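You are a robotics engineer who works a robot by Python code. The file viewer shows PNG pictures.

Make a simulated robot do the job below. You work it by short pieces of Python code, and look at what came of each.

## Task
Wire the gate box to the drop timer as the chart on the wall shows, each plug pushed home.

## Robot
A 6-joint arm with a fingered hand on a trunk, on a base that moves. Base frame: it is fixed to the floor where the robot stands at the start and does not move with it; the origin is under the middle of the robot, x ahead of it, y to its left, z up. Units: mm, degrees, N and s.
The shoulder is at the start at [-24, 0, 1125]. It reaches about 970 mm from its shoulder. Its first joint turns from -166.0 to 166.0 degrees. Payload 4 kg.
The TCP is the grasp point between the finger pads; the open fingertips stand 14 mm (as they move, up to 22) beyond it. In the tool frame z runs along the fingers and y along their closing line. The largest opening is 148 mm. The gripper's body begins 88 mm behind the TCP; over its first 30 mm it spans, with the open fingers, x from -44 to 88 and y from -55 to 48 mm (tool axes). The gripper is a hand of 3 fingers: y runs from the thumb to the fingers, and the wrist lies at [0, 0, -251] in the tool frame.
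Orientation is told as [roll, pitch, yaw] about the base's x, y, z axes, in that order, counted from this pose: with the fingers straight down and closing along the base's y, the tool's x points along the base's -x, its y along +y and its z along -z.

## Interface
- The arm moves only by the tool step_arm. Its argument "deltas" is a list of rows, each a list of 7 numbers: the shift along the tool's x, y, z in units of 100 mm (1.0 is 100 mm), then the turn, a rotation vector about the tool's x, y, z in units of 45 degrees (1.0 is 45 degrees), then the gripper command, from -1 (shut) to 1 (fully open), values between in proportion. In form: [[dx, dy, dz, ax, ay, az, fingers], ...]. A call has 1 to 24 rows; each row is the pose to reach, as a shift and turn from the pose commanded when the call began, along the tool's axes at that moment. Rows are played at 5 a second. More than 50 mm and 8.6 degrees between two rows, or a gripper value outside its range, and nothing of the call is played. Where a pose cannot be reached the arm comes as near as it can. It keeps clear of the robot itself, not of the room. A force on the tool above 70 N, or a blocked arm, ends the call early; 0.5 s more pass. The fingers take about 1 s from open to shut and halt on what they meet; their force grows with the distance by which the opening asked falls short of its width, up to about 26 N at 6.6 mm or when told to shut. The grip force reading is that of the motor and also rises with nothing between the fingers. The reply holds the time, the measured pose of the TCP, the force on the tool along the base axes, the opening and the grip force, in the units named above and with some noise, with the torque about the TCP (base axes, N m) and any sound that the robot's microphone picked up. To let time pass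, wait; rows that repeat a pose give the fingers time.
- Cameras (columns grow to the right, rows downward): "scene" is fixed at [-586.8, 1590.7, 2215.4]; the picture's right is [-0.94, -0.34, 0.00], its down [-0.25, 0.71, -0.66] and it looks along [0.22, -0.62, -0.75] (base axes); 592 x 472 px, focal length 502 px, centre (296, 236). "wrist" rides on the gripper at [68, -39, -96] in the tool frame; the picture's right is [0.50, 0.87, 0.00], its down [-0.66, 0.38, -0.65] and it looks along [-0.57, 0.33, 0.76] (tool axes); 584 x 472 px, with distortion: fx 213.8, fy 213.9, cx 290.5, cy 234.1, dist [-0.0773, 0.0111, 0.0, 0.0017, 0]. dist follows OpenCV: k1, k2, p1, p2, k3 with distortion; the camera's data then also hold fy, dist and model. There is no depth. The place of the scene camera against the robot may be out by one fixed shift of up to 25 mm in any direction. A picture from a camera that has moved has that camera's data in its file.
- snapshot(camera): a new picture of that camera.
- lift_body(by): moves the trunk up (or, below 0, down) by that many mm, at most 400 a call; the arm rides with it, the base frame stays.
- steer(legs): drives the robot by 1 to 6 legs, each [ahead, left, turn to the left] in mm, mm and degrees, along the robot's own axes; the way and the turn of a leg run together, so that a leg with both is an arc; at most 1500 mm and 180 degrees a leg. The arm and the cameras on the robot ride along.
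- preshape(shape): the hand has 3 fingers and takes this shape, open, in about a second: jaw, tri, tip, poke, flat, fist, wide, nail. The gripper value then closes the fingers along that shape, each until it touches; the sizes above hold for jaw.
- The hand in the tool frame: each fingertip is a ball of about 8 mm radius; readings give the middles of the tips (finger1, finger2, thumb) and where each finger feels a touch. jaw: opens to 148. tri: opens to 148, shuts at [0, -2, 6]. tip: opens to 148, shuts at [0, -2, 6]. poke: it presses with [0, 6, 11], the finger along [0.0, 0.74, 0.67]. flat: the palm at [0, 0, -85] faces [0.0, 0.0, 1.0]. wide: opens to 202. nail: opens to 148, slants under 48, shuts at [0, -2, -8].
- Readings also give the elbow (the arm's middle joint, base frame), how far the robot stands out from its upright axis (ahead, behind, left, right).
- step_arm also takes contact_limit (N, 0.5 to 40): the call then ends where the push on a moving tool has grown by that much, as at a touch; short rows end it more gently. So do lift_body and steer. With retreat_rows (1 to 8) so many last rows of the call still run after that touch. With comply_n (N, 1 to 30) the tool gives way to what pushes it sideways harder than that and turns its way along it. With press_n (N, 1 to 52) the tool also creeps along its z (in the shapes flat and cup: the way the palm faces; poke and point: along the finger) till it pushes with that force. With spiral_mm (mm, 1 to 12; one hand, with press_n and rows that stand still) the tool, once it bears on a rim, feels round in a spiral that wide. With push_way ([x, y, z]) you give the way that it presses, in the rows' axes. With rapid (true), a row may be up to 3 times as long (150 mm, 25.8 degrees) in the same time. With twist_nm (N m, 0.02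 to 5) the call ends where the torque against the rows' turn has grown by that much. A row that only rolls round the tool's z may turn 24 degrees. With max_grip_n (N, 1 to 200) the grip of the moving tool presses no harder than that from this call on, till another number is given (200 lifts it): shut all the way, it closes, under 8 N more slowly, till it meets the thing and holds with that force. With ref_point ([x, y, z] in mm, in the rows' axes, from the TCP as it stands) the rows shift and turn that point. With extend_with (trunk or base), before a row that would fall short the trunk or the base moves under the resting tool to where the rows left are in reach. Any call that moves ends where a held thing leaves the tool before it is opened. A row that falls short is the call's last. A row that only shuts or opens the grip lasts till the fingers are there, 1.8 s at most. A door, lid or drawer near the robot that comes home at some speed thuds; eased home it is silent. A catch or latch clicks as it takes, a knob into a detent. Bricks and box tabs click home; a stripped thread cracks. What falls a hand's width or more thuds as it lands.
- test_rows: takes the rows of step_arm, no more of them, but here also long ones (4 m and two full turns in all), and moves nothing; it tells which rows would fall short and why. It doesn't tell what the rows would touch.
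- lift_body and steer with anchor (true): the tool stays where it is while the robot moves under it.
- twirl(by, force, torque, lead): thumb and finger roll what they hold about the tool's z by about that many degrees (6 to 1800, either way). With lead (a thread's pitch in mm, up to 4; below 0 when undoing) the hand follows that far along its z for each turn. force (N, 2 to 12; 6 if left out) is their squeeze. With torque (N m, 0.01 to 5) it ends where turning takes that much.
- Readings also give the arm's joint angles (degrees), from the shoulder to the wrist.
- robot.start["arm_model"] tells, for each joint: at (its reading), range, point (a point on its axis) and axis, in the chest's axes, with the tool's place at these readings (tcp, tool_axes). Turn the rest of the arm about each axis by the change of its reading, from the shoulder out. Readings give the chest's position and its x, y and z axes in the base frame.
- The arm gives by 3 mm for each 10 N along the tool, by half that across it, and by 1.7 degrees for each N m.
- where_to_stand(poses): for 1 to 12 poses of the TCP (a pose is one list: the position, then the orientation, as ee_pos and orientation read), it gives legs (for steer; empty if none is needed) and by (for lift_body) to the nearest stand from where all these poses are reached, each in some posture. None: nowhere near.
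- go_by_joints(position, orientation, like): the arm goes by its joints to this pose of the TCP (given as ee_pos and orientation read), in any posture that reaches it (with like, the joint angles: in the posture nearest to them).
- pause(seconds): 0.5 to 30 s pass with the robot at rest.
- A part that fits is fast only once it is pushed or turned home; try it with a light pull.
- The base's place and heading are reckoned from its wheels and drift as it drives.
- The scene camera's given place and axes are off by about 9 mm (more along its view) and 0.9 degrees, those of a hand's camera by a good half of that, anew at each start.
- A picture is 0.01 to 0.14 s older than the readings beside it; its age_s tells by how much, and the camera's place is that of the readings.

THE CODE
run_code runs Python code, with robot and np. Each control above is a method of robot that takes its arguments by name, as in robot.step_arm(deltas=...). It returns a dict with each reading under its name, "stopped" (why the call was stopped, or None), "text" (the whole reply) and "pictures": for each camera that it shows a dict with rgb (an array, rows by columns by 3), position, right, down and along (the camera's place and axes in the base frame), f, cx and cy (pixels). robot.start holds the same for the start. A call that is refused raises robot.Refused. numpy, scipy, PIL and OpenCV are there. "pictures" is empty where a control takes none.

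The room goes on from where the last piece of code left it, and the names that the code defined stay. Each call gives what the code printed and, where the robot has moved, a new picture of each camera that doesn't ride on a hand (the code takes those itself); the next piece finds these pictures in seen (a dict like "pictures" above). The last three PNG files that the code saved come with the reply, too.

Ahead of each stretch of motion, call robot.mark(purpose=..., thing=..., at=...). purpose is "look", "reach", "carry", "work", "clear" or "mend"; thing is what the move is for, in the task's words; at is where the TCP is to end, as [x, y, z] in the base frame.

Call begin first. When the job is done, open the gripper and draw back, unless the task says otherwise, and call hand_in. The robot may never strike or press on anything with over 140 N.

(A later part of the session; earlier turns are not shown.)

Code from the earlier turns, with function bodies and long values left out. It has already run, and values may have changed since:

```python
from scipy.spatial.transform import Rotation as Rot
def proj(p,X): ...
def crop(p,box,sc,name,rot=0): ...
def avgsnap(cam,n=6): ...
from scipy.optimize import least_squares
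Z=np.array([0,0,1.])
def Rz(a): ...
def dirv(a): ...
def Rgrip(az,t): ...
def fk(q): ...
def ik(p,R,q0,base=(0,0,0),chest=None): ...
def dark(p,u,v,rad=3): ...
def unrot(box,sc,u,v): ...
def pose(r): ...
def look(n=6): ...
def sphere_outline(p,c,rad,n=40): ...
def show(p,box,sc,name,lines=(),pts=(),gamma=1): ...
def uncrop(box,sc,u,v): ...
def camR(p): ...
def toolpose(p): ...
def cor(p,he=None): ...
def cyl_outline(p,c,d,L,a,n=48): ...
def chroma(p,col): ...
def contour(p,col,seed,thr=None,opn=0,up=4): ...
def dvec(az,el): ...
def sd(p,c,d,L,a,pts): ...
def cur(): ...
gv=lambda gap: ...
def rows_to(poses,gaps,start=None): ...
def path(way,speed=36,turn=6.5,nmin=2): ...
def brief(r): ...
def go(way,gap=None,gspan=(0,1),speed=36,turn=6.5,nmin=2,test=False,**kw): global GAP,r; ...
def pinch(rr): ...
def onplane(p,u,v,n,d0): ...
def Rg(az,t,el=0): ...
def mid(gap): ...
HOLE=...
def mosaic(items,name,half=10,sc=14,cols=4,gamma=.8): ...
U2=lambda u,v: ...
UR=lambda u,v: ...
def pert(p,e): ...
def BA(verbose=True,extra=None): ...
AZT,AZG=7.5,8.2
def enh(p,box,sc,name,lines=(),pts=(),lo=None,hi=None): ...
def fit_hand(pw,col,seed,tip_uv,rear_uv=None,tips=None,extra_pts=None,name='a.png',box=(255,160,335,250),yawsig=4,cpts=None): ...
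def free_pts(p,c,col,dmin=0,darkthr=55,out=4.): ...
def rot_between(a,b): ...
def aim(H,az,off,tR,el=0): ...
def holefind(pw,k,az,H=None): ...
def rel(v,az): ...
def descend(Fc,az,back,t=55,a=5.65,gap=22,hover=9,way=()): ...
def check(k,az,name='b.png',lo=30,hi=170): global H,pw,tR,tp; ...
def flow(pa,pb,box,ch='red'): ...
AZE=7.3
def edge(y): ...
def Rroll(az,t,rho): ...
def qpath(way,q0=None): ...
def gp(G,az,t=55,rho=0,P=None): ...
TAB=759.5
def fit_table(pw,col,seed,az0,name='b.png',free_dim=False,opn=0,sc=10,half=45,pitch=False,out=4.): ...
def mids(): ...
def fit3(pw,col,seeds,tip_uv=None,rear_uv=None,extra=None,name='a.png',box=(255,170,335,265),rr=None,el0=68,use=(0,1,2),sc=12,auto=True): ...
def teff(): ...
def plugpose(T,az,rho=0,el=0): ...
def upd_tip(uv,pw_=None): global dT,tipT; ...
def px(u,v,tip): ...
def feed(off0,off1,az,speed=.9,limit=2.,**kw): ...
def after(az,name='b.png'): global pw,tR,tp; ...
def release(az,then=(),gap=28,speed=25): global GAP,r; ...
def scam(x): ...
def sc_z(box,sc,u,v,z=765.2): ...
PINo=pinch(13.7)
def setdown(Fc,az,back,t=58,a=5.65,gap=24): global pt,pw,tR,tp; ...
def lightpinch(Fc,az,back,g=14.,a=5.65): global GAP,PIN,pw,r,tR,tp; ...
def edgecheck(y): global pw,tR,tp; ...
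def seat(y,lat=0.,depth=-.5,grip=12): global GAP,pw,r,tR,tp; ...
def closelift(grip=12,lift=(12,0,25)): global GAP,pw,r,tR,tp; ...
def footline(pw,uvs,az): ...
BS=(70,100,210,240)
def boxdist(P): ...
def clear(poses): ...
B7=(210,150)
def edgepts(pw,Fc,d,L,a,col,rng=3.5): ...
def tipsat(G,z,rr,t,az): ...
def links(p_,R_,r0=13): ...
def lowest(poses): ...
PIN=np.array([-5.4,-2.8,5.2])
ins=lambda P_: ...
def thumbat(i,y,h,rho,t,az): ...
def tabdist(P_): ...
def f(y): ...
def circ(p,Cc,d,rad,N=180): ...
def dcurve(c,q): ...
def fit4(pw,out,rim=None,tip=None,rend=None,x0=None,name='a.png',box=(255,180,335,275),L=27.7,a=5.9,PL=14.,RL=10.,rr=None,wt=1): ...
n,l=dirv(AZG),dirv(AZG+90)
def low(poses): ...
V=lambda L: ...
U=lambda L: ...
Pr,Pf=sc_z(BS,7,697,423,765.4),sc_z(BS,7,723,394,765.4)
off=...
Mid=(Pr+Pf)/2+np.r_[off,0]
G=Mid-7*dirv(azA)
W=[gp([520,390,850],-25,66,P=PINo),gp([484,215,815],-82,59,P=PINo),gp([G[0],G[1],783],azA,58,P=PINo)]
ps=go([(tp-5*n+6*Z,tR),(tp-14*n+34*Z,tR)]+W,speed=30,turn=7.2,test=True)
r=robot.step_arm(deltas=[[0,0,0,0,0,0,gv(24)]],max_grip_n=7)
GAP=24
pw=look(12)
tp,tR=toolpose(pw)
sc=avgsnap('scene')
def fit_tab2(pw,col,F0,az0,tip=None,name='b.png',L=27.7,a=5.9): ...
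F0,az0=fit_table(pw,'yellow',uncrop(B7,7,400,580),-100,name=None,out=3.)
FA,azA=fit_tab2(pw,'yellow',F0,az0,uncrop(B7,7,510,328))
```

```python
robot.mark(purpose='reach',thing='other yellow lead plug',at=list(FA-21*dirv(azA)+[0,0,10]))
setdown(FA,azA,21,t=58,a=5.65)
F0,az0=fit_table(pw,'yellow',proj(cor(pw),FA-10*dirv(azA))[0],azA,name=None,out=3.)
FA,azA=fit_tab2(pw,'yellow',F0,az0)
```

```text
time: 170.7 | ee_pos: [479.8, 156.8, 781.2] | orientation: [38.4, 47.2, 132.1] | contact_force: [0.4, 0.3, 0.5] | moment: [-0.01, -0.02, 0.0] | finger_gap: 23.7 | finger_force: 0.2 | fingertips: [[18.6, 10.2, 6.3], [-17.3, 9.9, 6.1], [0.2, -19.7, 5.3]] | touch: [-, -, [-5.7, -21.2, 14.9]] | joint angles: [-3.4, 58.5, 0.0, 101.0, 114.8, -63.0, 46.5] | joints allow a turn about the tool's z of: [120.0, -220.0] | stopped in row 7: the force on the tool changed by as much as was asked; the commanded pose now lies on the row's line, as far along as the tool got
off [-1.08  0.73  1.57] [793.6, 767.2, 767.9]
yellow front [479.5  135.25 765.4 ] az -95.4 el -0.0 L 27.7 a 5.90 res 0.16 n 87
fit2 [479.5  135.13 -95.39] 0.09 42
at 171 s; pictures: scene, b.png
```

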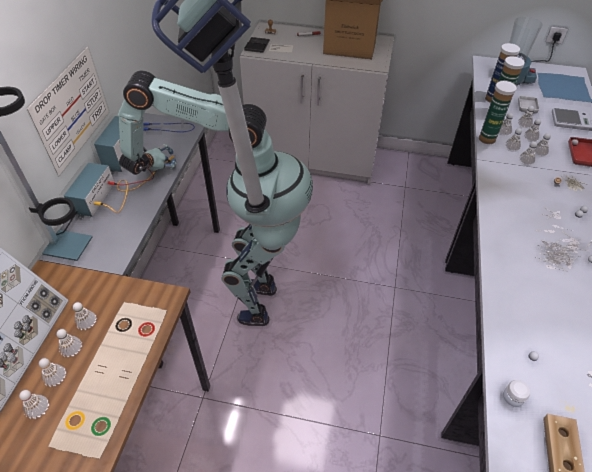

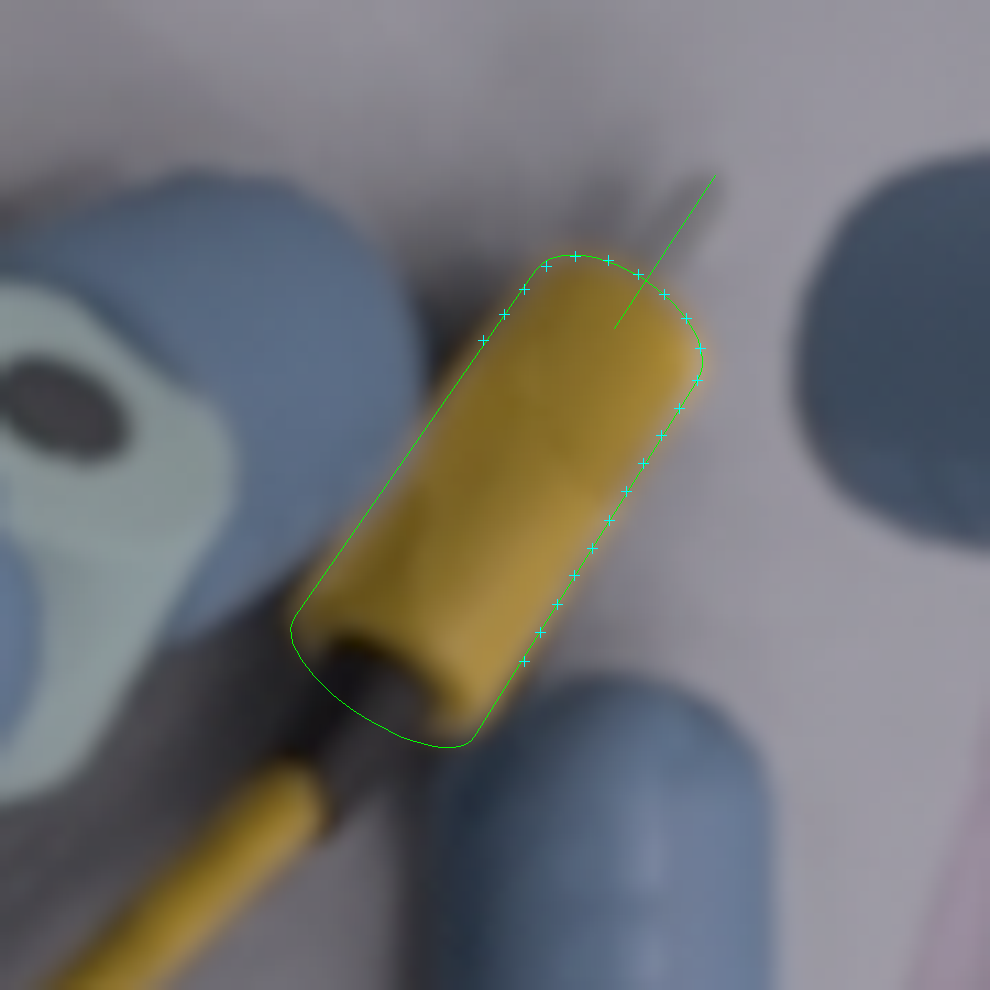

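```python
lightpinch(FA,azA,21,g=14.1)
show(pw,(210,150,370,310),7,'a.png',gamma=.7);print(PIN)
```

```text
time: 172.4 | ee_pos: [480.9, 157.0, 776.8] | orientation: [38.6, 47.4, 132.1] | contact_force: [0.6, -0.5, 5.4] | mean force: [0.8, -0.11, 2.83] | moment: [-0.02, -0.04, -0.02] | finger_gap: 15.0 | finger_force: 4.7 | fingertips: [[8.0, 5.4, 3.6], [-10.4, 8.5, 4.4], [-0.3, -13.2, 4.7]] | touch: [-, [-8.8, 1.7, 6.4], [-3.2, -10.9, 9.7]] | joint angles: [-3.4, 59.2, 0.0, 100.6, 114.7, -63.1, 46.8] | joints allow a turn about the tool's z of: [120.0, -220.0]
[array([480.3, 149.1, 781.5]), array([469.2, 157.1, 768.9]), array([493. , 155.8, 767. ])]
[-5.35 -2.35  4.55]
at 172 s; pictures: scene, a.png
```

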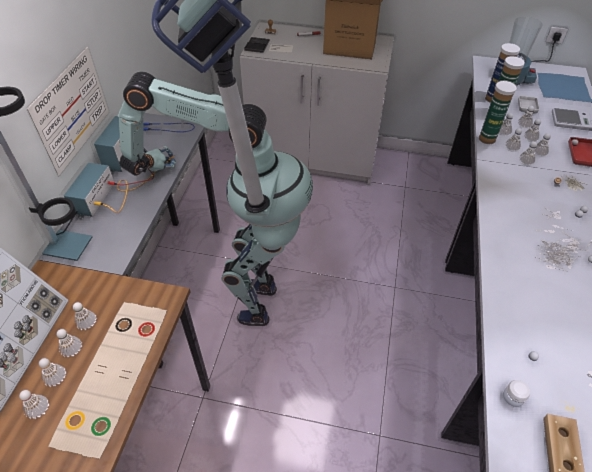

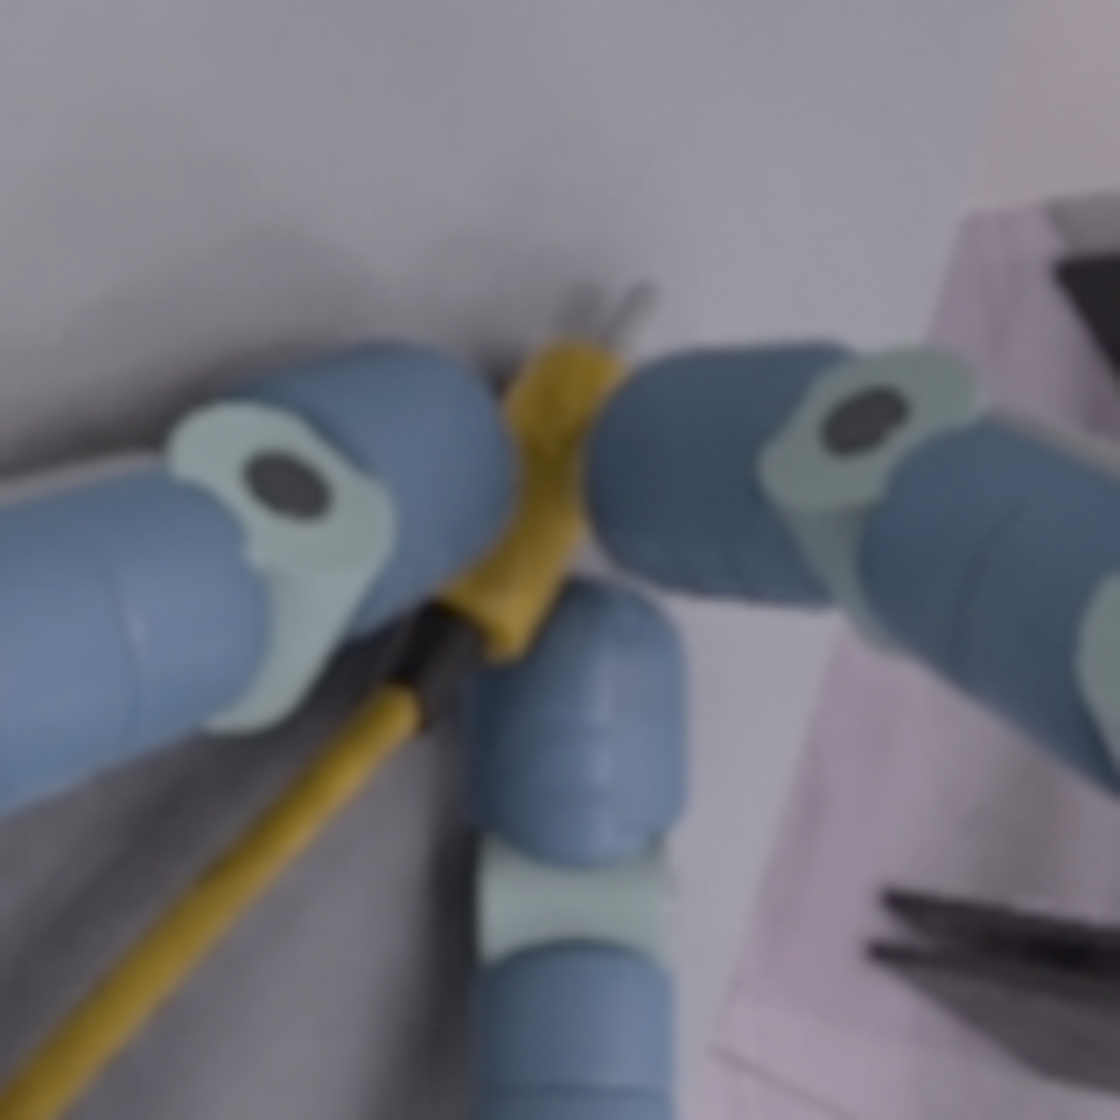

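```python
PIN=np.array([-5.6,-3.0,5.2]);a=5.65;azE=AZE-90;rho=35;u_=Rot.from_rotvec(dirv(azE)*np.radians(rho)).apply(Z);yE=152
tp,tR=cur();M=tp+tR@PIN;print(M)
def edgeway(M,az0,y,off=3.,h=3.5):
    s=np.sign(rho);z=M[2]+off+h;i0=ins(M);e=edge(y);e[2]=z
    return [gp([M[0],M[1],z-1],az0,58),gp(e+10*dirv(AZE),az0+.8*(azE-az0),58,4*s),gp(e+0*dirv(AZE)+.5*Z,azE,58,20*s),gp(edge(y)+u_*(a+3.5+4.5)+off*Z,azE,58,rho)]
W=edgeway(M,azA,yE)
ps=go(W,speed=9,turn=6,test=True)
for p_,R_ in ps: print((p_+R_@PIN-3*Z).round(1),tabdist(links(p_-3*Z,R_)).round(1))
```

```text
[481.51 156.16 767.1 ]
14 every row is in reach
fingertips at the last pose, as now bent (base frame): [[401.0, 141.0, 786.0], [398.0, 149.0, 768.0], [418.0, 152.0, 781.0]]
[481.5 156.2 769. ] [ 9.4 10.6 20.   9.5 10.6 20. ]
[479.8 156.1 769.9] [10.3 11.3 20.6 10.5 11.8 21.3]
[473.6 155.8 770.2] [10.4 11.3 20.5 10.8 12.3 22. ]
[464.2 155.4 770.3] [10.5 11.3 20.3 11.1 12.7 22.7]
[453.3 154.8 770.4] [10.5 11.1 19.9 11.4 13.1 23.2]
[442.4 154.2 770.5] [10.4 10.9 22.  11.6 13.5 23.7]
[433.1 153.7 770.6] [10.4 12.8 28.3 11.8 13.8 24.1]
[426.8 153.2 770.6] [10.1 16.9 33.7 12.1 14.5 25.3]
[423.1 152.7 770.7] [10.  19.1 36.4 13.3 17.1 29.2]
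[420.  152.3 770.9] [10.9 21.2 38.9 14.6 19.6 32.9]
[417.  151.9 771.2] [12.3 23.2 41.3 15.8 22.  36.4]
[414.1 151.5 771.2] [13.9 25.1 43.1 16.9 24.3 39.7]
[411.3 151.2 771.2] [15.5 26.7 44.8 17.8 26.2 42.4]
[410.1 151.  771.2] [16.3 27.4 45.4 18.2 27.1 43.7]
at 172 s; pictures: scene
```

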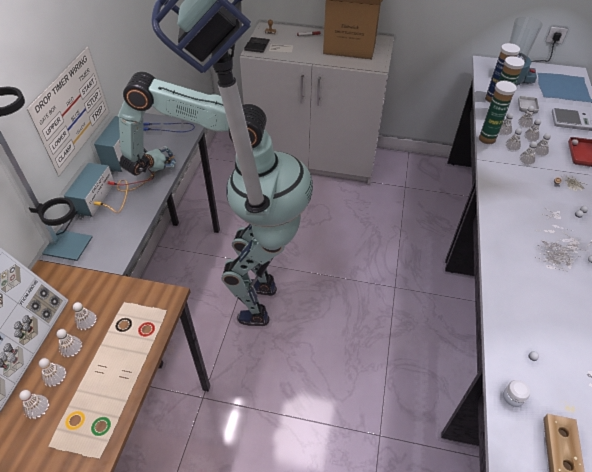

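```python
W=edgeway(M,azA,yE,h=4.5);W[-1]=gp(edge(yE)+u_*12+1.5*np.cross(u_,dirv(azE))+3*Z,azE,58,rho)
robot.mark(purpose='carry',thing='yellow lead plug to the bench edge for a firm grip',at=list(W[-1][0]))
go(W,speed=9,turn=6)
edgecheck(yE)
```

```text
time: 175.8 | ee_pos: [406.2, 150.0, 779.8] | orientation: [-18.1, 62.8, 96.8] | contact_force: [-0.5, 0.1, 0.4] | moment: [0.01, -0.01, 0.0] | finger_gap: 15.6 | finger_force: 3.0 | fingertips: [[9.4, 5.3, 3.8], [-11.9, 5.6, 5.3], [-1.0, -15.2, 5.2]] | touch: [-, [-10.0, 0.3, 6.2], [-5.8, -9.8, 6.1]] | joint angles: [-8.5, 61.1, 0.0, 131.8, 72.7, -69.9, 120.5] | joints allow a turn about the tool's z of: [50.0, -290.0]
mid-ridge along u 13.5 lateral(left) 1.9
at 176 s; pictures: scene, a.png
```

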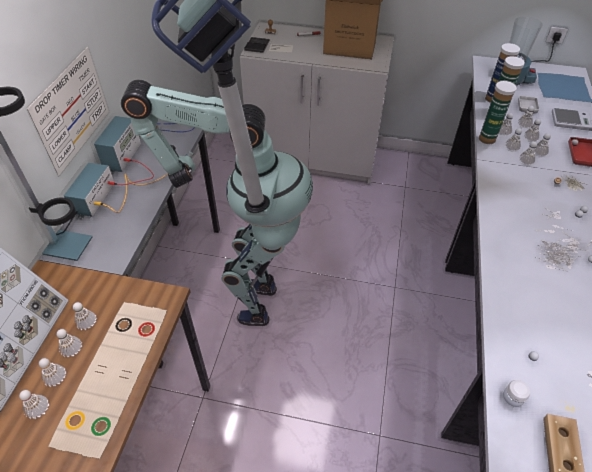

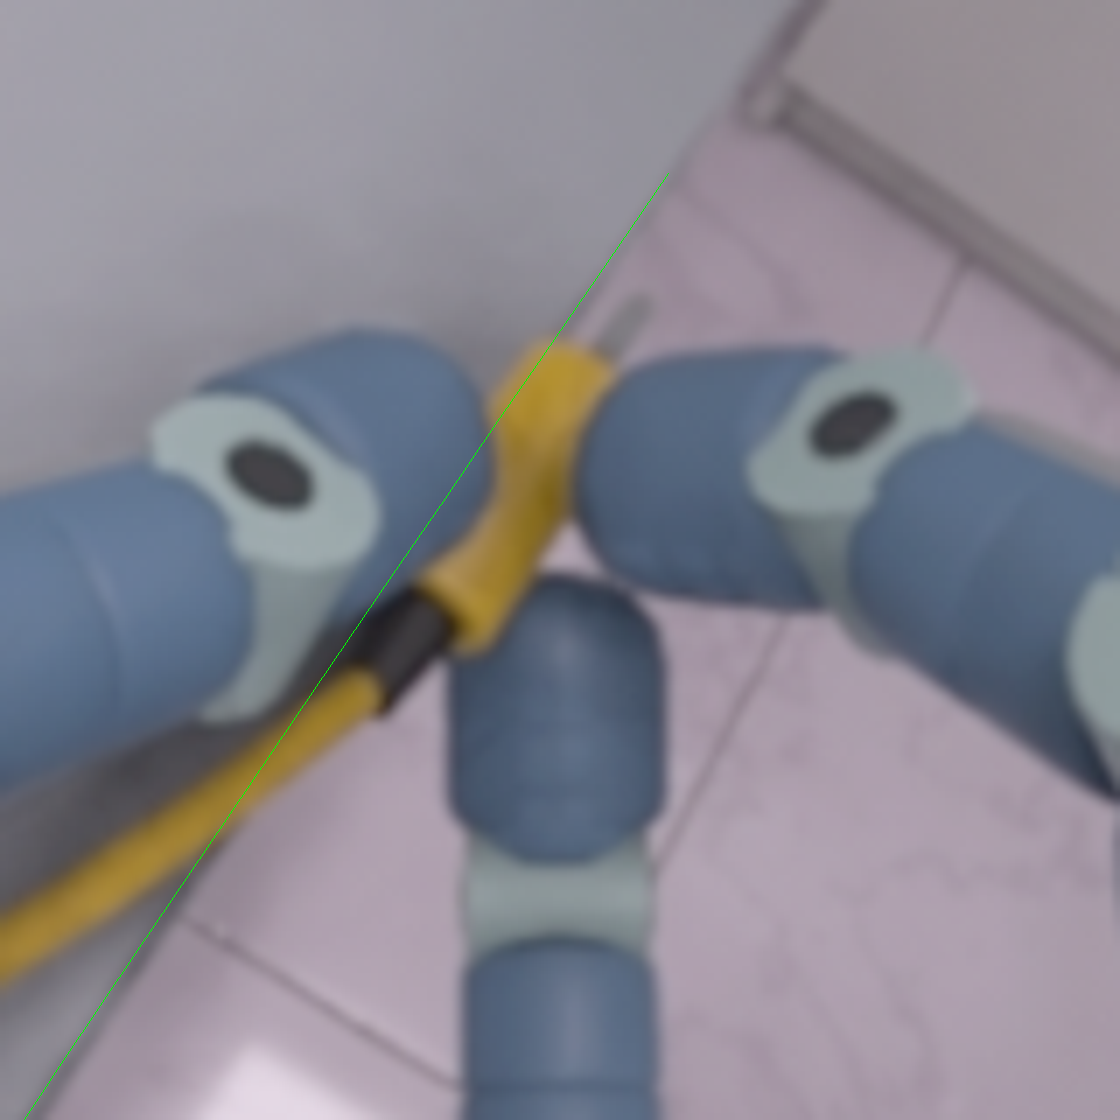

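```python
seat(yE,lat=-.8)
```

```text
time: 178.3 | ee_pos: [407.2, 152.5, 769.9] | orientation: [-19.0, 62.6, 96.1] | contact_force: [-3.7, -0.3, 1.9] | moment: [0.02, 0.04, 0.02] | finger_gap: 14.0 | finger_force: 4.3 | fingertips: [[8.5, 4.4, 2.7], [-11.1, 8.0, 5.2], [-0.2, -12.6, 5.7]] | touch: [[2.4, 1.8, 6.8], [-8.1, 3.9, 4.5], [-3.4, -7.6, 5.1]] | joint angles: [-8.5, 63.0, 0.0, 130.1, 72.5, -70.1, 121.0] | joints allow a turn about the tool's z of: [50.0, -290.0] | stopped in row 7: the force on the tool changed by as much as was asked; the commanded pose now lies on the row's line, as far along as the tool got
mid-ridge along u 4.7 lateral -3.7
at 178 s; pictures: scene, a.png
```

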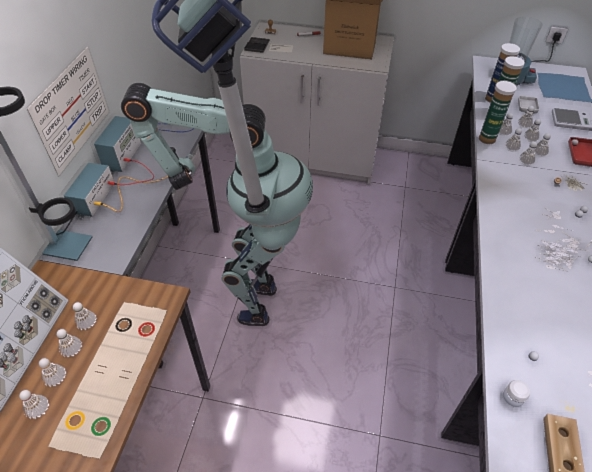

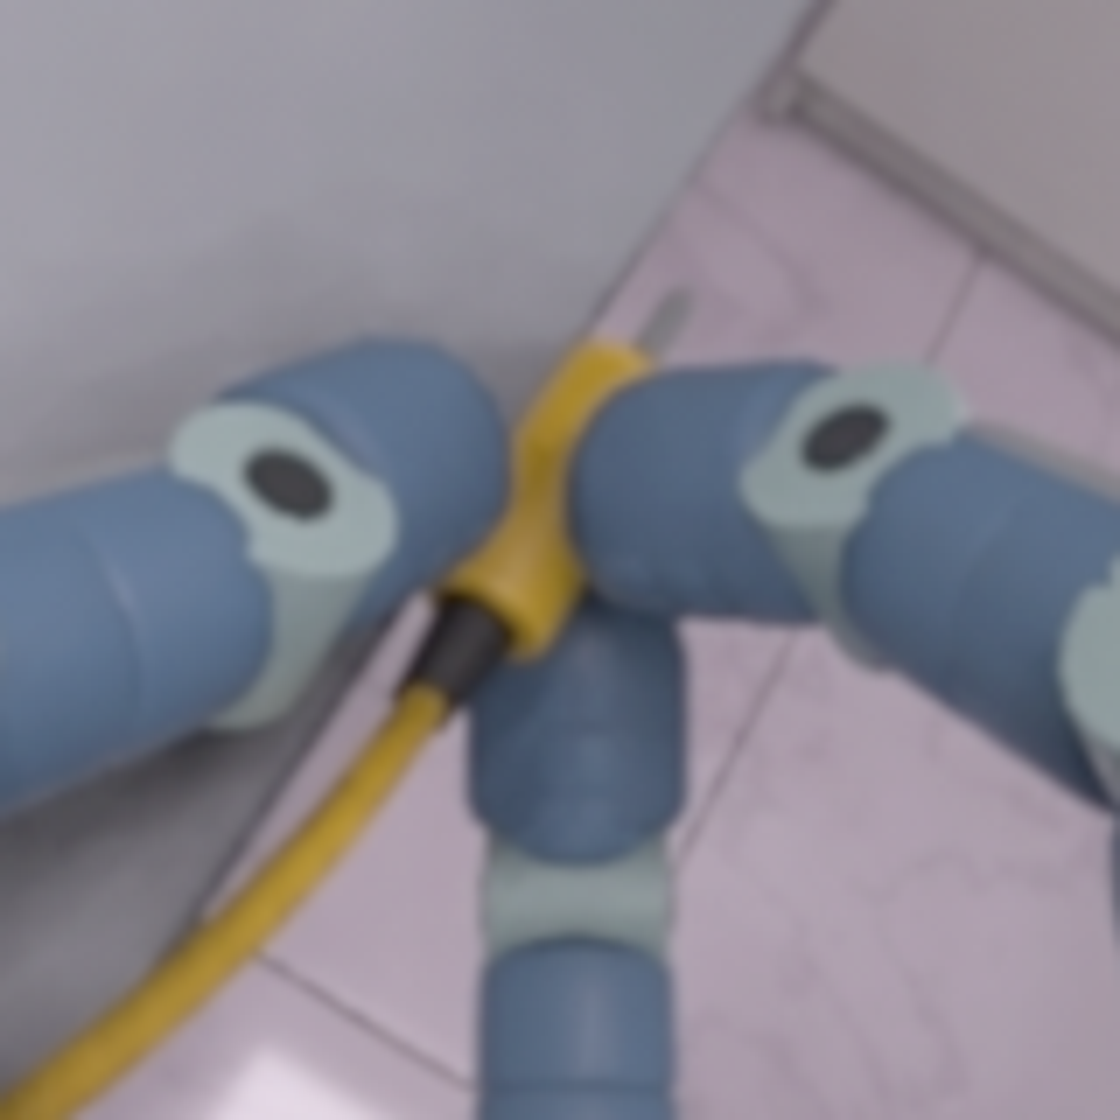

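```python
tp,tR=cur()
sh=list(map(float,tR.T@(-2*u_)/100))
r=robot.step_arm(deltas=[[*(np.array(sh)*.5).tolist(),0,0,0,gv(GAP)],sh+[0,0,0,gv(GAP)],sh+[0,0,0,-1],sh+[0,0,0,-1]],max_grip_n=12);GAP=0;brief(r)
pw=look();tp,tR=toolpose(pw);show(pw,(210,150,370,310),7,'a.png',gamma=.7)
```

```text
time: 179.7 | ee_pos: [408.0, 151.9, 769.3] | orientation: [-19.3, 62.7, 95.8] | contact_force: [-1.4, -0.3, 3.2] | mean force: [-1.12, -1.15, 3.37] | moment: [-0.07, -0.07, -0.01] | finger_gap: 14.6 | finger_force: 12.2 | fingertips: [[10.3, 4.9, 4.2], [-10.2, 7.2, 3.3], [0.4, -11.2, 4.7]] | touch: [[5.9, 4.1, 10.2], [-7.2, 3.1, 4.1], [-1.6, -9.4, 5.8]] | joint angles: [-8.5, 63.1, 0.0, 129.8, 72.6, -70.2, 121.0] | joints allow a turn about the tool's z of: [50.0, -290.0]
at 180 s; pictures: scene, a.png
```

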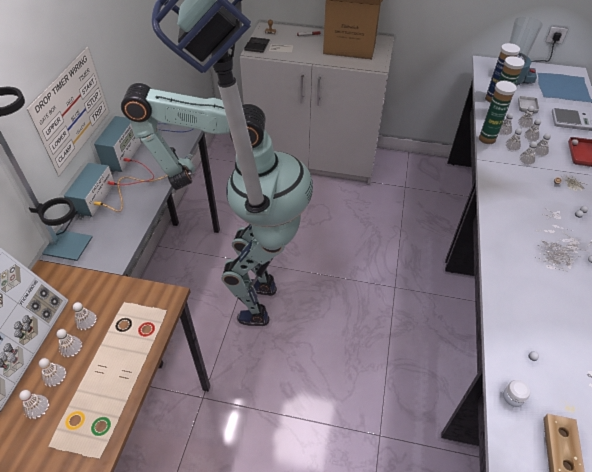

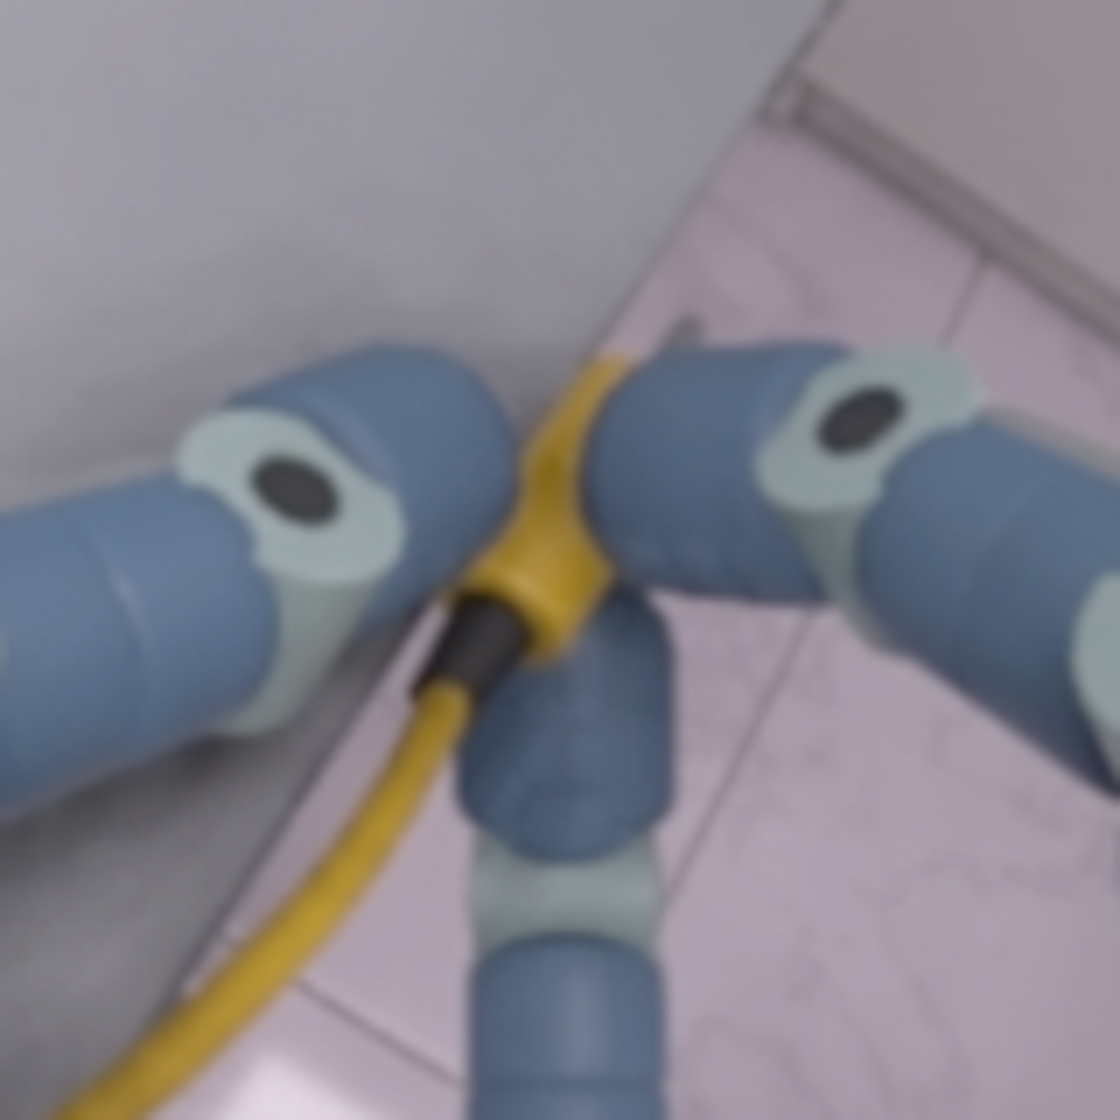

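```python
tp,tR=cur();e=tp+14*dirv(AZE)-4*dirv(AZE+90)+27*Z
robot.mark(purpose='carry',thing='yellow lead plug to TRIP',at=list(e))
go([(tp+8*u_,tR),(e,tR)],speed=9)
pw=look(20);tp,tR=toolpose(pw);enh(pw,(262,188,318,262),16,'b.png',lo=20,hi=190)
```

```text
time: 181.3 | ee_pos: [425.1, 148.6, 793.4] | orientation: [-19.0, 62.6, 96.1] | contact_force: [0.0, -0.5, 0.8] | moment: [-0.01, 0.04, -0.04] | finger_gap: 14.9 | finger_force: 8.9 | fingertips: [[9.2, 4.6, 2.7], [-11.2, 5.6, 5.3], [-0.5, -13.8, 4.7]] | touch: [[3.9, 2.1, 5.9], [-6.9, 3.1, 4.2], [-2.5, -6.6, 3.8]] | joint angles: [-7.4, 58.1, 0.0, 130.8, 72.9, -69.1, 116.8] | joints allow a turn about the tool's z of: [50.0, -290.0]
at 181 s; pictures: scene, b.png
```

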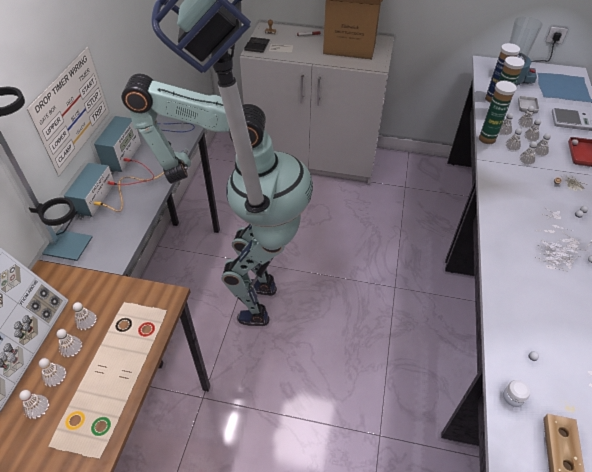

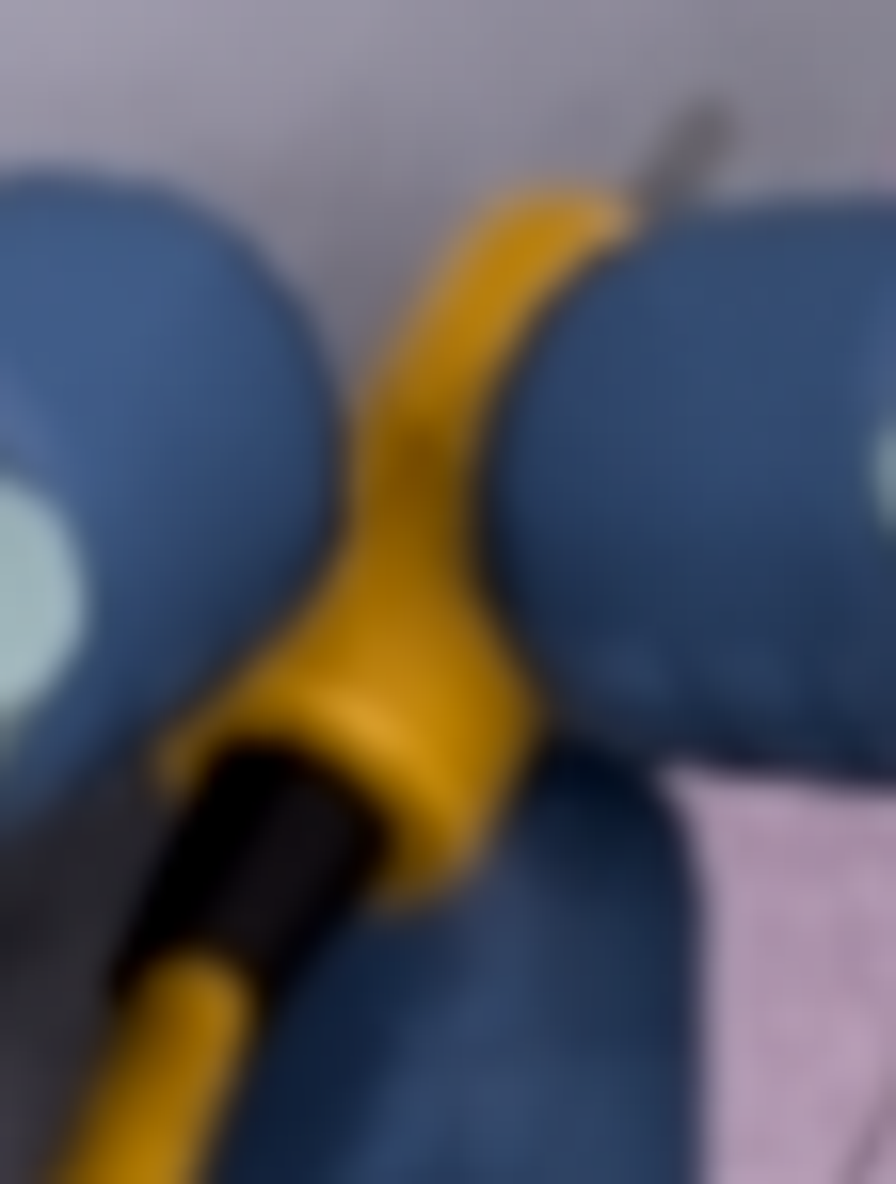

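```python
bx=(262,188);U=lambda L:np.array([uncrop(bx,16,*q) for q in L])
out=U([(365,385),(410,305),(455,230),(495,190),(550,176),(600,183),(635,203),(548,725),(515,790),(480,860),(448,900),(400,915),(155,765),(170,795)])
tipT,dT=fit4(pw,out,U([(270,692),(330,692),(400,735),(440,795)]),U([(718,100)])[0],U([(192,992)])[0],x0=[4,2,24,.35,.15]);print(tipT,dT,teff())
n,l=dirv(AZT),dirv(AZT+90);H=np.array(HOLE['TRIP'],float)
W=[plugpose([470,125,805],-62,22),plugpose([560,118,812],-15,6),plugpose(H-40*n+6*Z,5,0),plugpose(H-9*n,AZT,0)]
ps=go(W,speed=28,turn=6.8,test=True);low(ps[::2]+ps[-1:])
```

```text
x [ 5.86  2.75 21.19  0.35  0.28  5.93  9.31] sig [0.39 0.26 0.69 0.02 0.01 0.47 0.51] tips behind front [15.35 19.22 21.29] res [ 0.3  0.8  0.9  0.7  0.8  0.7 -0.3  0.9  0.9  1.   0.4  0.1  1.1  0.7  0.4  1.   0.8  0.3 -1.3 -1.3  0.7  0.8 -1.   2.1 -0.4  0.2 -0.7]
[10.32  6.31 33.98] [0.32 0.25 0.91] 66.19761292023932
18 every row is in reach
fingertips at the last pose, as now bent (base frame): [[620.0, 128.0, 809.0], [617.0, 116.0, 792.0], [613.0, 138.0, 792.0]]
[438. 117. 790.] links 4.0 box 28.0 wrist [318. 351. 901.] cam [427. 215. 902.]
[455. 122. 799.] links 11.0 box 36.0 wrist [306. 345. 898.] cam [435. 229. 902.]
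[474. 126. 806.] links 17.0 box 32.0 wrist [295. 329. 895.] cam [443. 237. 900.]
[494. 124. 809.] links 22.0 box 32.0 wrist [282. 293. 897.] cam [445. 233. 899.]
[516. 120. 811.] links 27.0 box 32.0 wrist [277. 248. 901.] cam [449. 222. 898.]
[538. 116. 812.] links 32.0 box 34.0 wrist [283. 200. 907.] cam [456. 208. 897.]
[563. 119. 812.] links 35.0 box 35.0 wrist [299. 156. 914.] cam [467. 197. 895.]
[595. 125. 808.] links 32.0 box 29.0 wrist [329. 114. 910.] cam [485. 187. 887.]
[636. 131. 800.] links 25.0 box 22.0 wrist [375.  85. 904.] cam [518. 179. 877.]
[649. 133. 797.] links 23.0 box 19.0 wrist [388.  83. 901.] cam [530. 179. 875.]
at 181 s; pictures: scene, a.png
```

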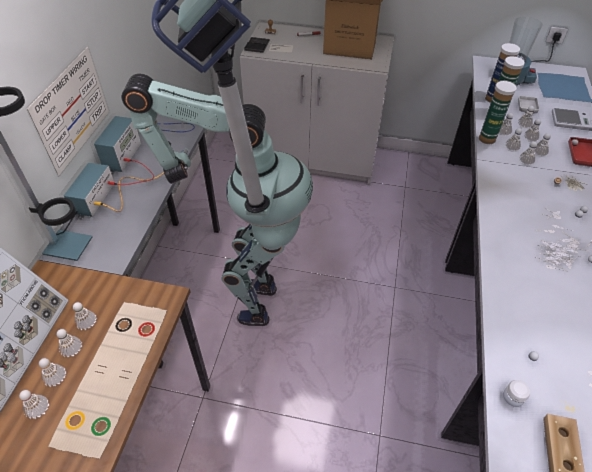

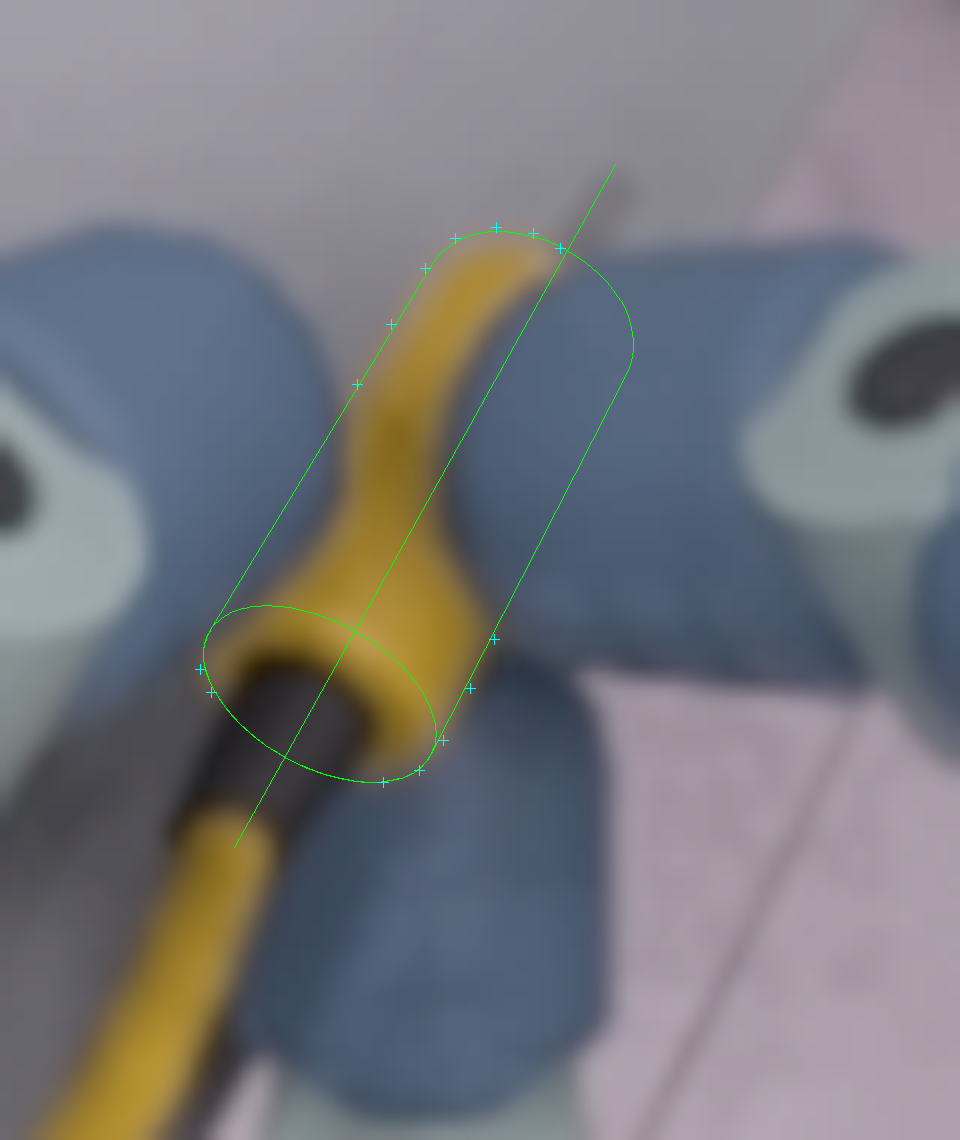

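```python
robot.mark(purpose='carry',thing='yellow lead plug to TRIP',at=list(W[-1][0]))
go(W,speed=26,turn=6.8)
check('TRIP',AZT,lo=20,hi=190)
enh(pw,(262,178,318,262),14,'a.png',lo=20,hi=190);show(pw,(0,0,584,472),2,'c.png',gamma=.8)
```

```text
time: 185.3 | ee_pos: [612.5, 125.9, 800.8] | orientation: [48.8, 52.4, -114.0] | contact_force: [0.2, -0.6, -0.4] | moment: [-0.01, 0.06, -0.01] | finger_gap: 13.5 | finger_force: 7.9 | fingertips: [[7.6, 4.6, 2.9], [-11.6, 7.2, 5.0], [-0.5, -13.8, 4.7]] | touch: [[4.1, 1.8, 6.1], [-6.9, 3.2, 4.0], [-0.9, -7.8, 3.6]] | joint angles: [34.6, 59.3, 0.0, 115.2, -36.9, -69.4, 63.2] | joints allow a turn about the tool's z of: [110.0, -230.0]
hole [657.52 134.16 796.17] [310.78 183.32] tip-hole [-9.58 -1.34 -1.04] tip px [305.87 193.28]
at 185 s; pictures: scene, b.png, a.png, c.png
```

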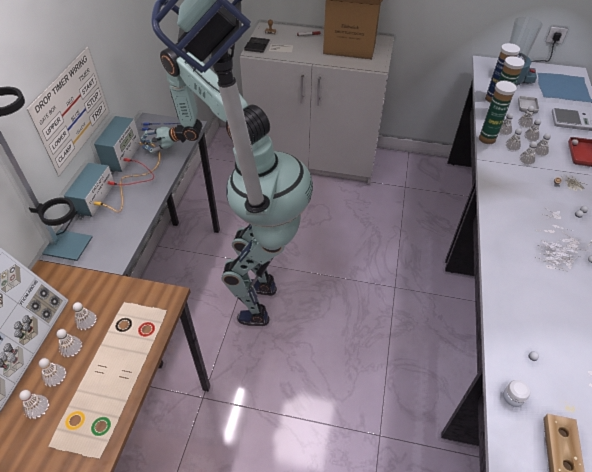

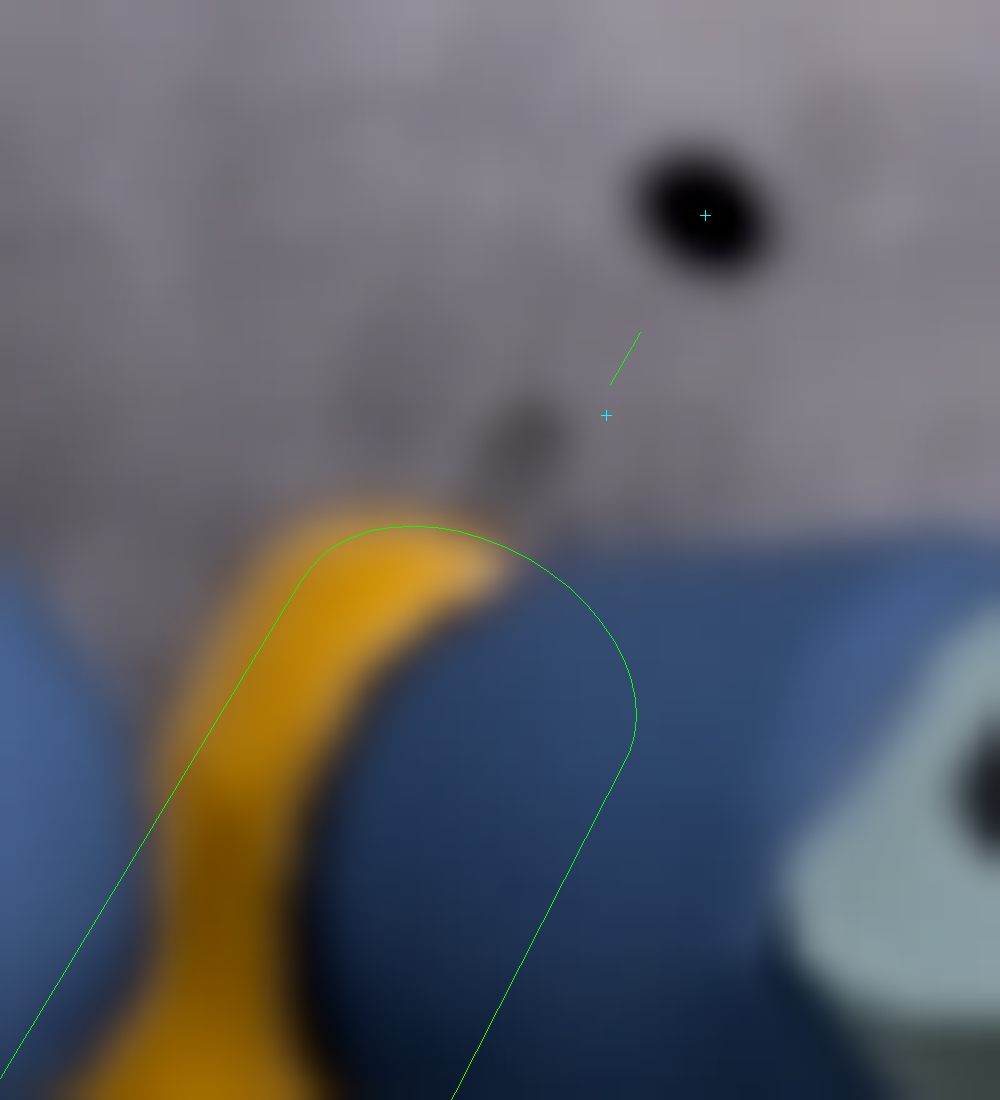

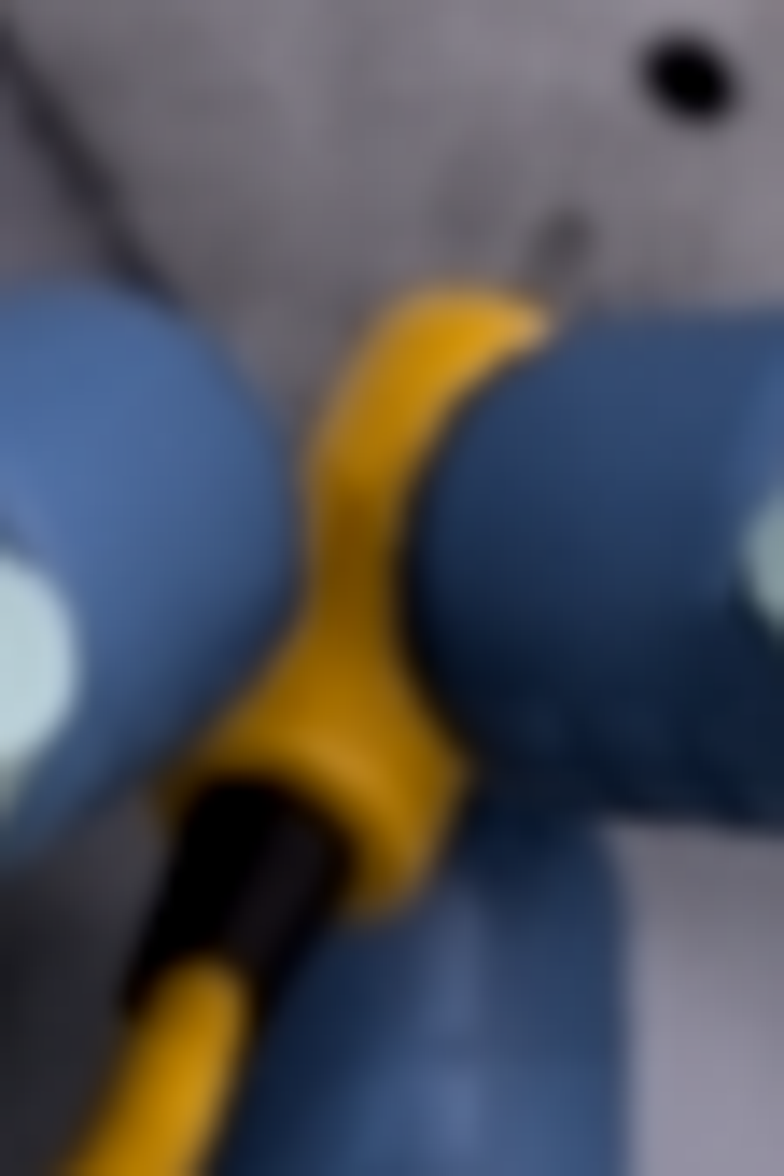

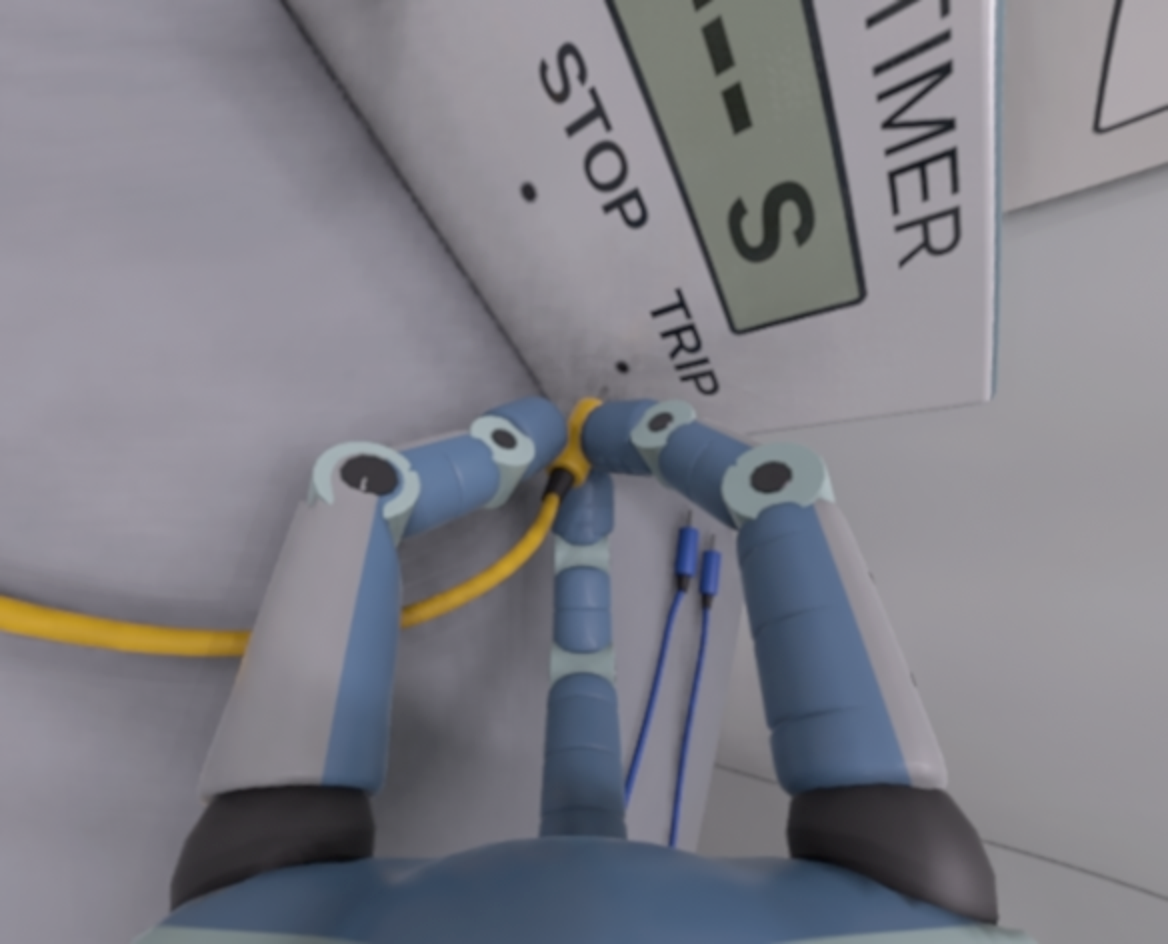

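```python
bx=(262,178);U=lambda L:np.array([uncrop(bx,14,*q) for q in L])
out=U([(305,455),(335,385),(372,322),(410,290),(460,280),(510,288),(548,305),(468,775),(445,835),(420,885),(395,912),(355,918),(152,795),(165,828)])
tipT,dT=fit4(pw,out,U([(255,738),(310,738),(368,775),(402,825)]),U([(585,215)])[0],U([(190,998)])[0],x0=[4,2,24,.35,.15]);print(tipT,dT,teff(),tR@dT,n)
p=cor(pw);T=tp+tR@tipT;print(rel(T-H,AZT))
uvs=np.array(dark(pw,264,96,rad=5));Hs=onplane(p,*uvs,n,H@n);print(Hs,np.linalg.norm(Hs-H))
footline(pw,np.array([(310,40),(360,118),(420,202),(480,292),(520,350)])/2,AZT);print(H@n)
enh(pw,(292,178,318,204),36,'b.png',lo=70,hi=140,pts=[proj(p,T)[0]])
```

```text
x [ 4.51  2.14 24.19  0.33  0.21  6.07  9.55] sig [0.38 0.25 0.67 0.02 0.01 0.46 0.52] tips behind front [18.43 21.79 22.82] res [ 1.   1.8  1.   0.5  0.4  0.5  0.6  0.7  1.   0.4  0.8 -0.1  0.1  0.3  0.7  0.7  0.3  0.5 -1.7 -2.9  1.1  0.7 -0.8  1.7 -0.3  0.3 -0.5]
[ 8.76  4.88 37.25] [0.3  0.2  0.93] 68.83349449450637 [ 0.98  0.17 -0.05] [0.99 0.13 0.  ]
[-7.45 -0.77 -4.24]
[649.58 194.48 796.15] 60.838443470013814
foot d [667.63 667.86 667.72 667.72 667.59] az 7.446290788702513
669.4028028579074
at 185 s; pictures: a.png, b.png
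```

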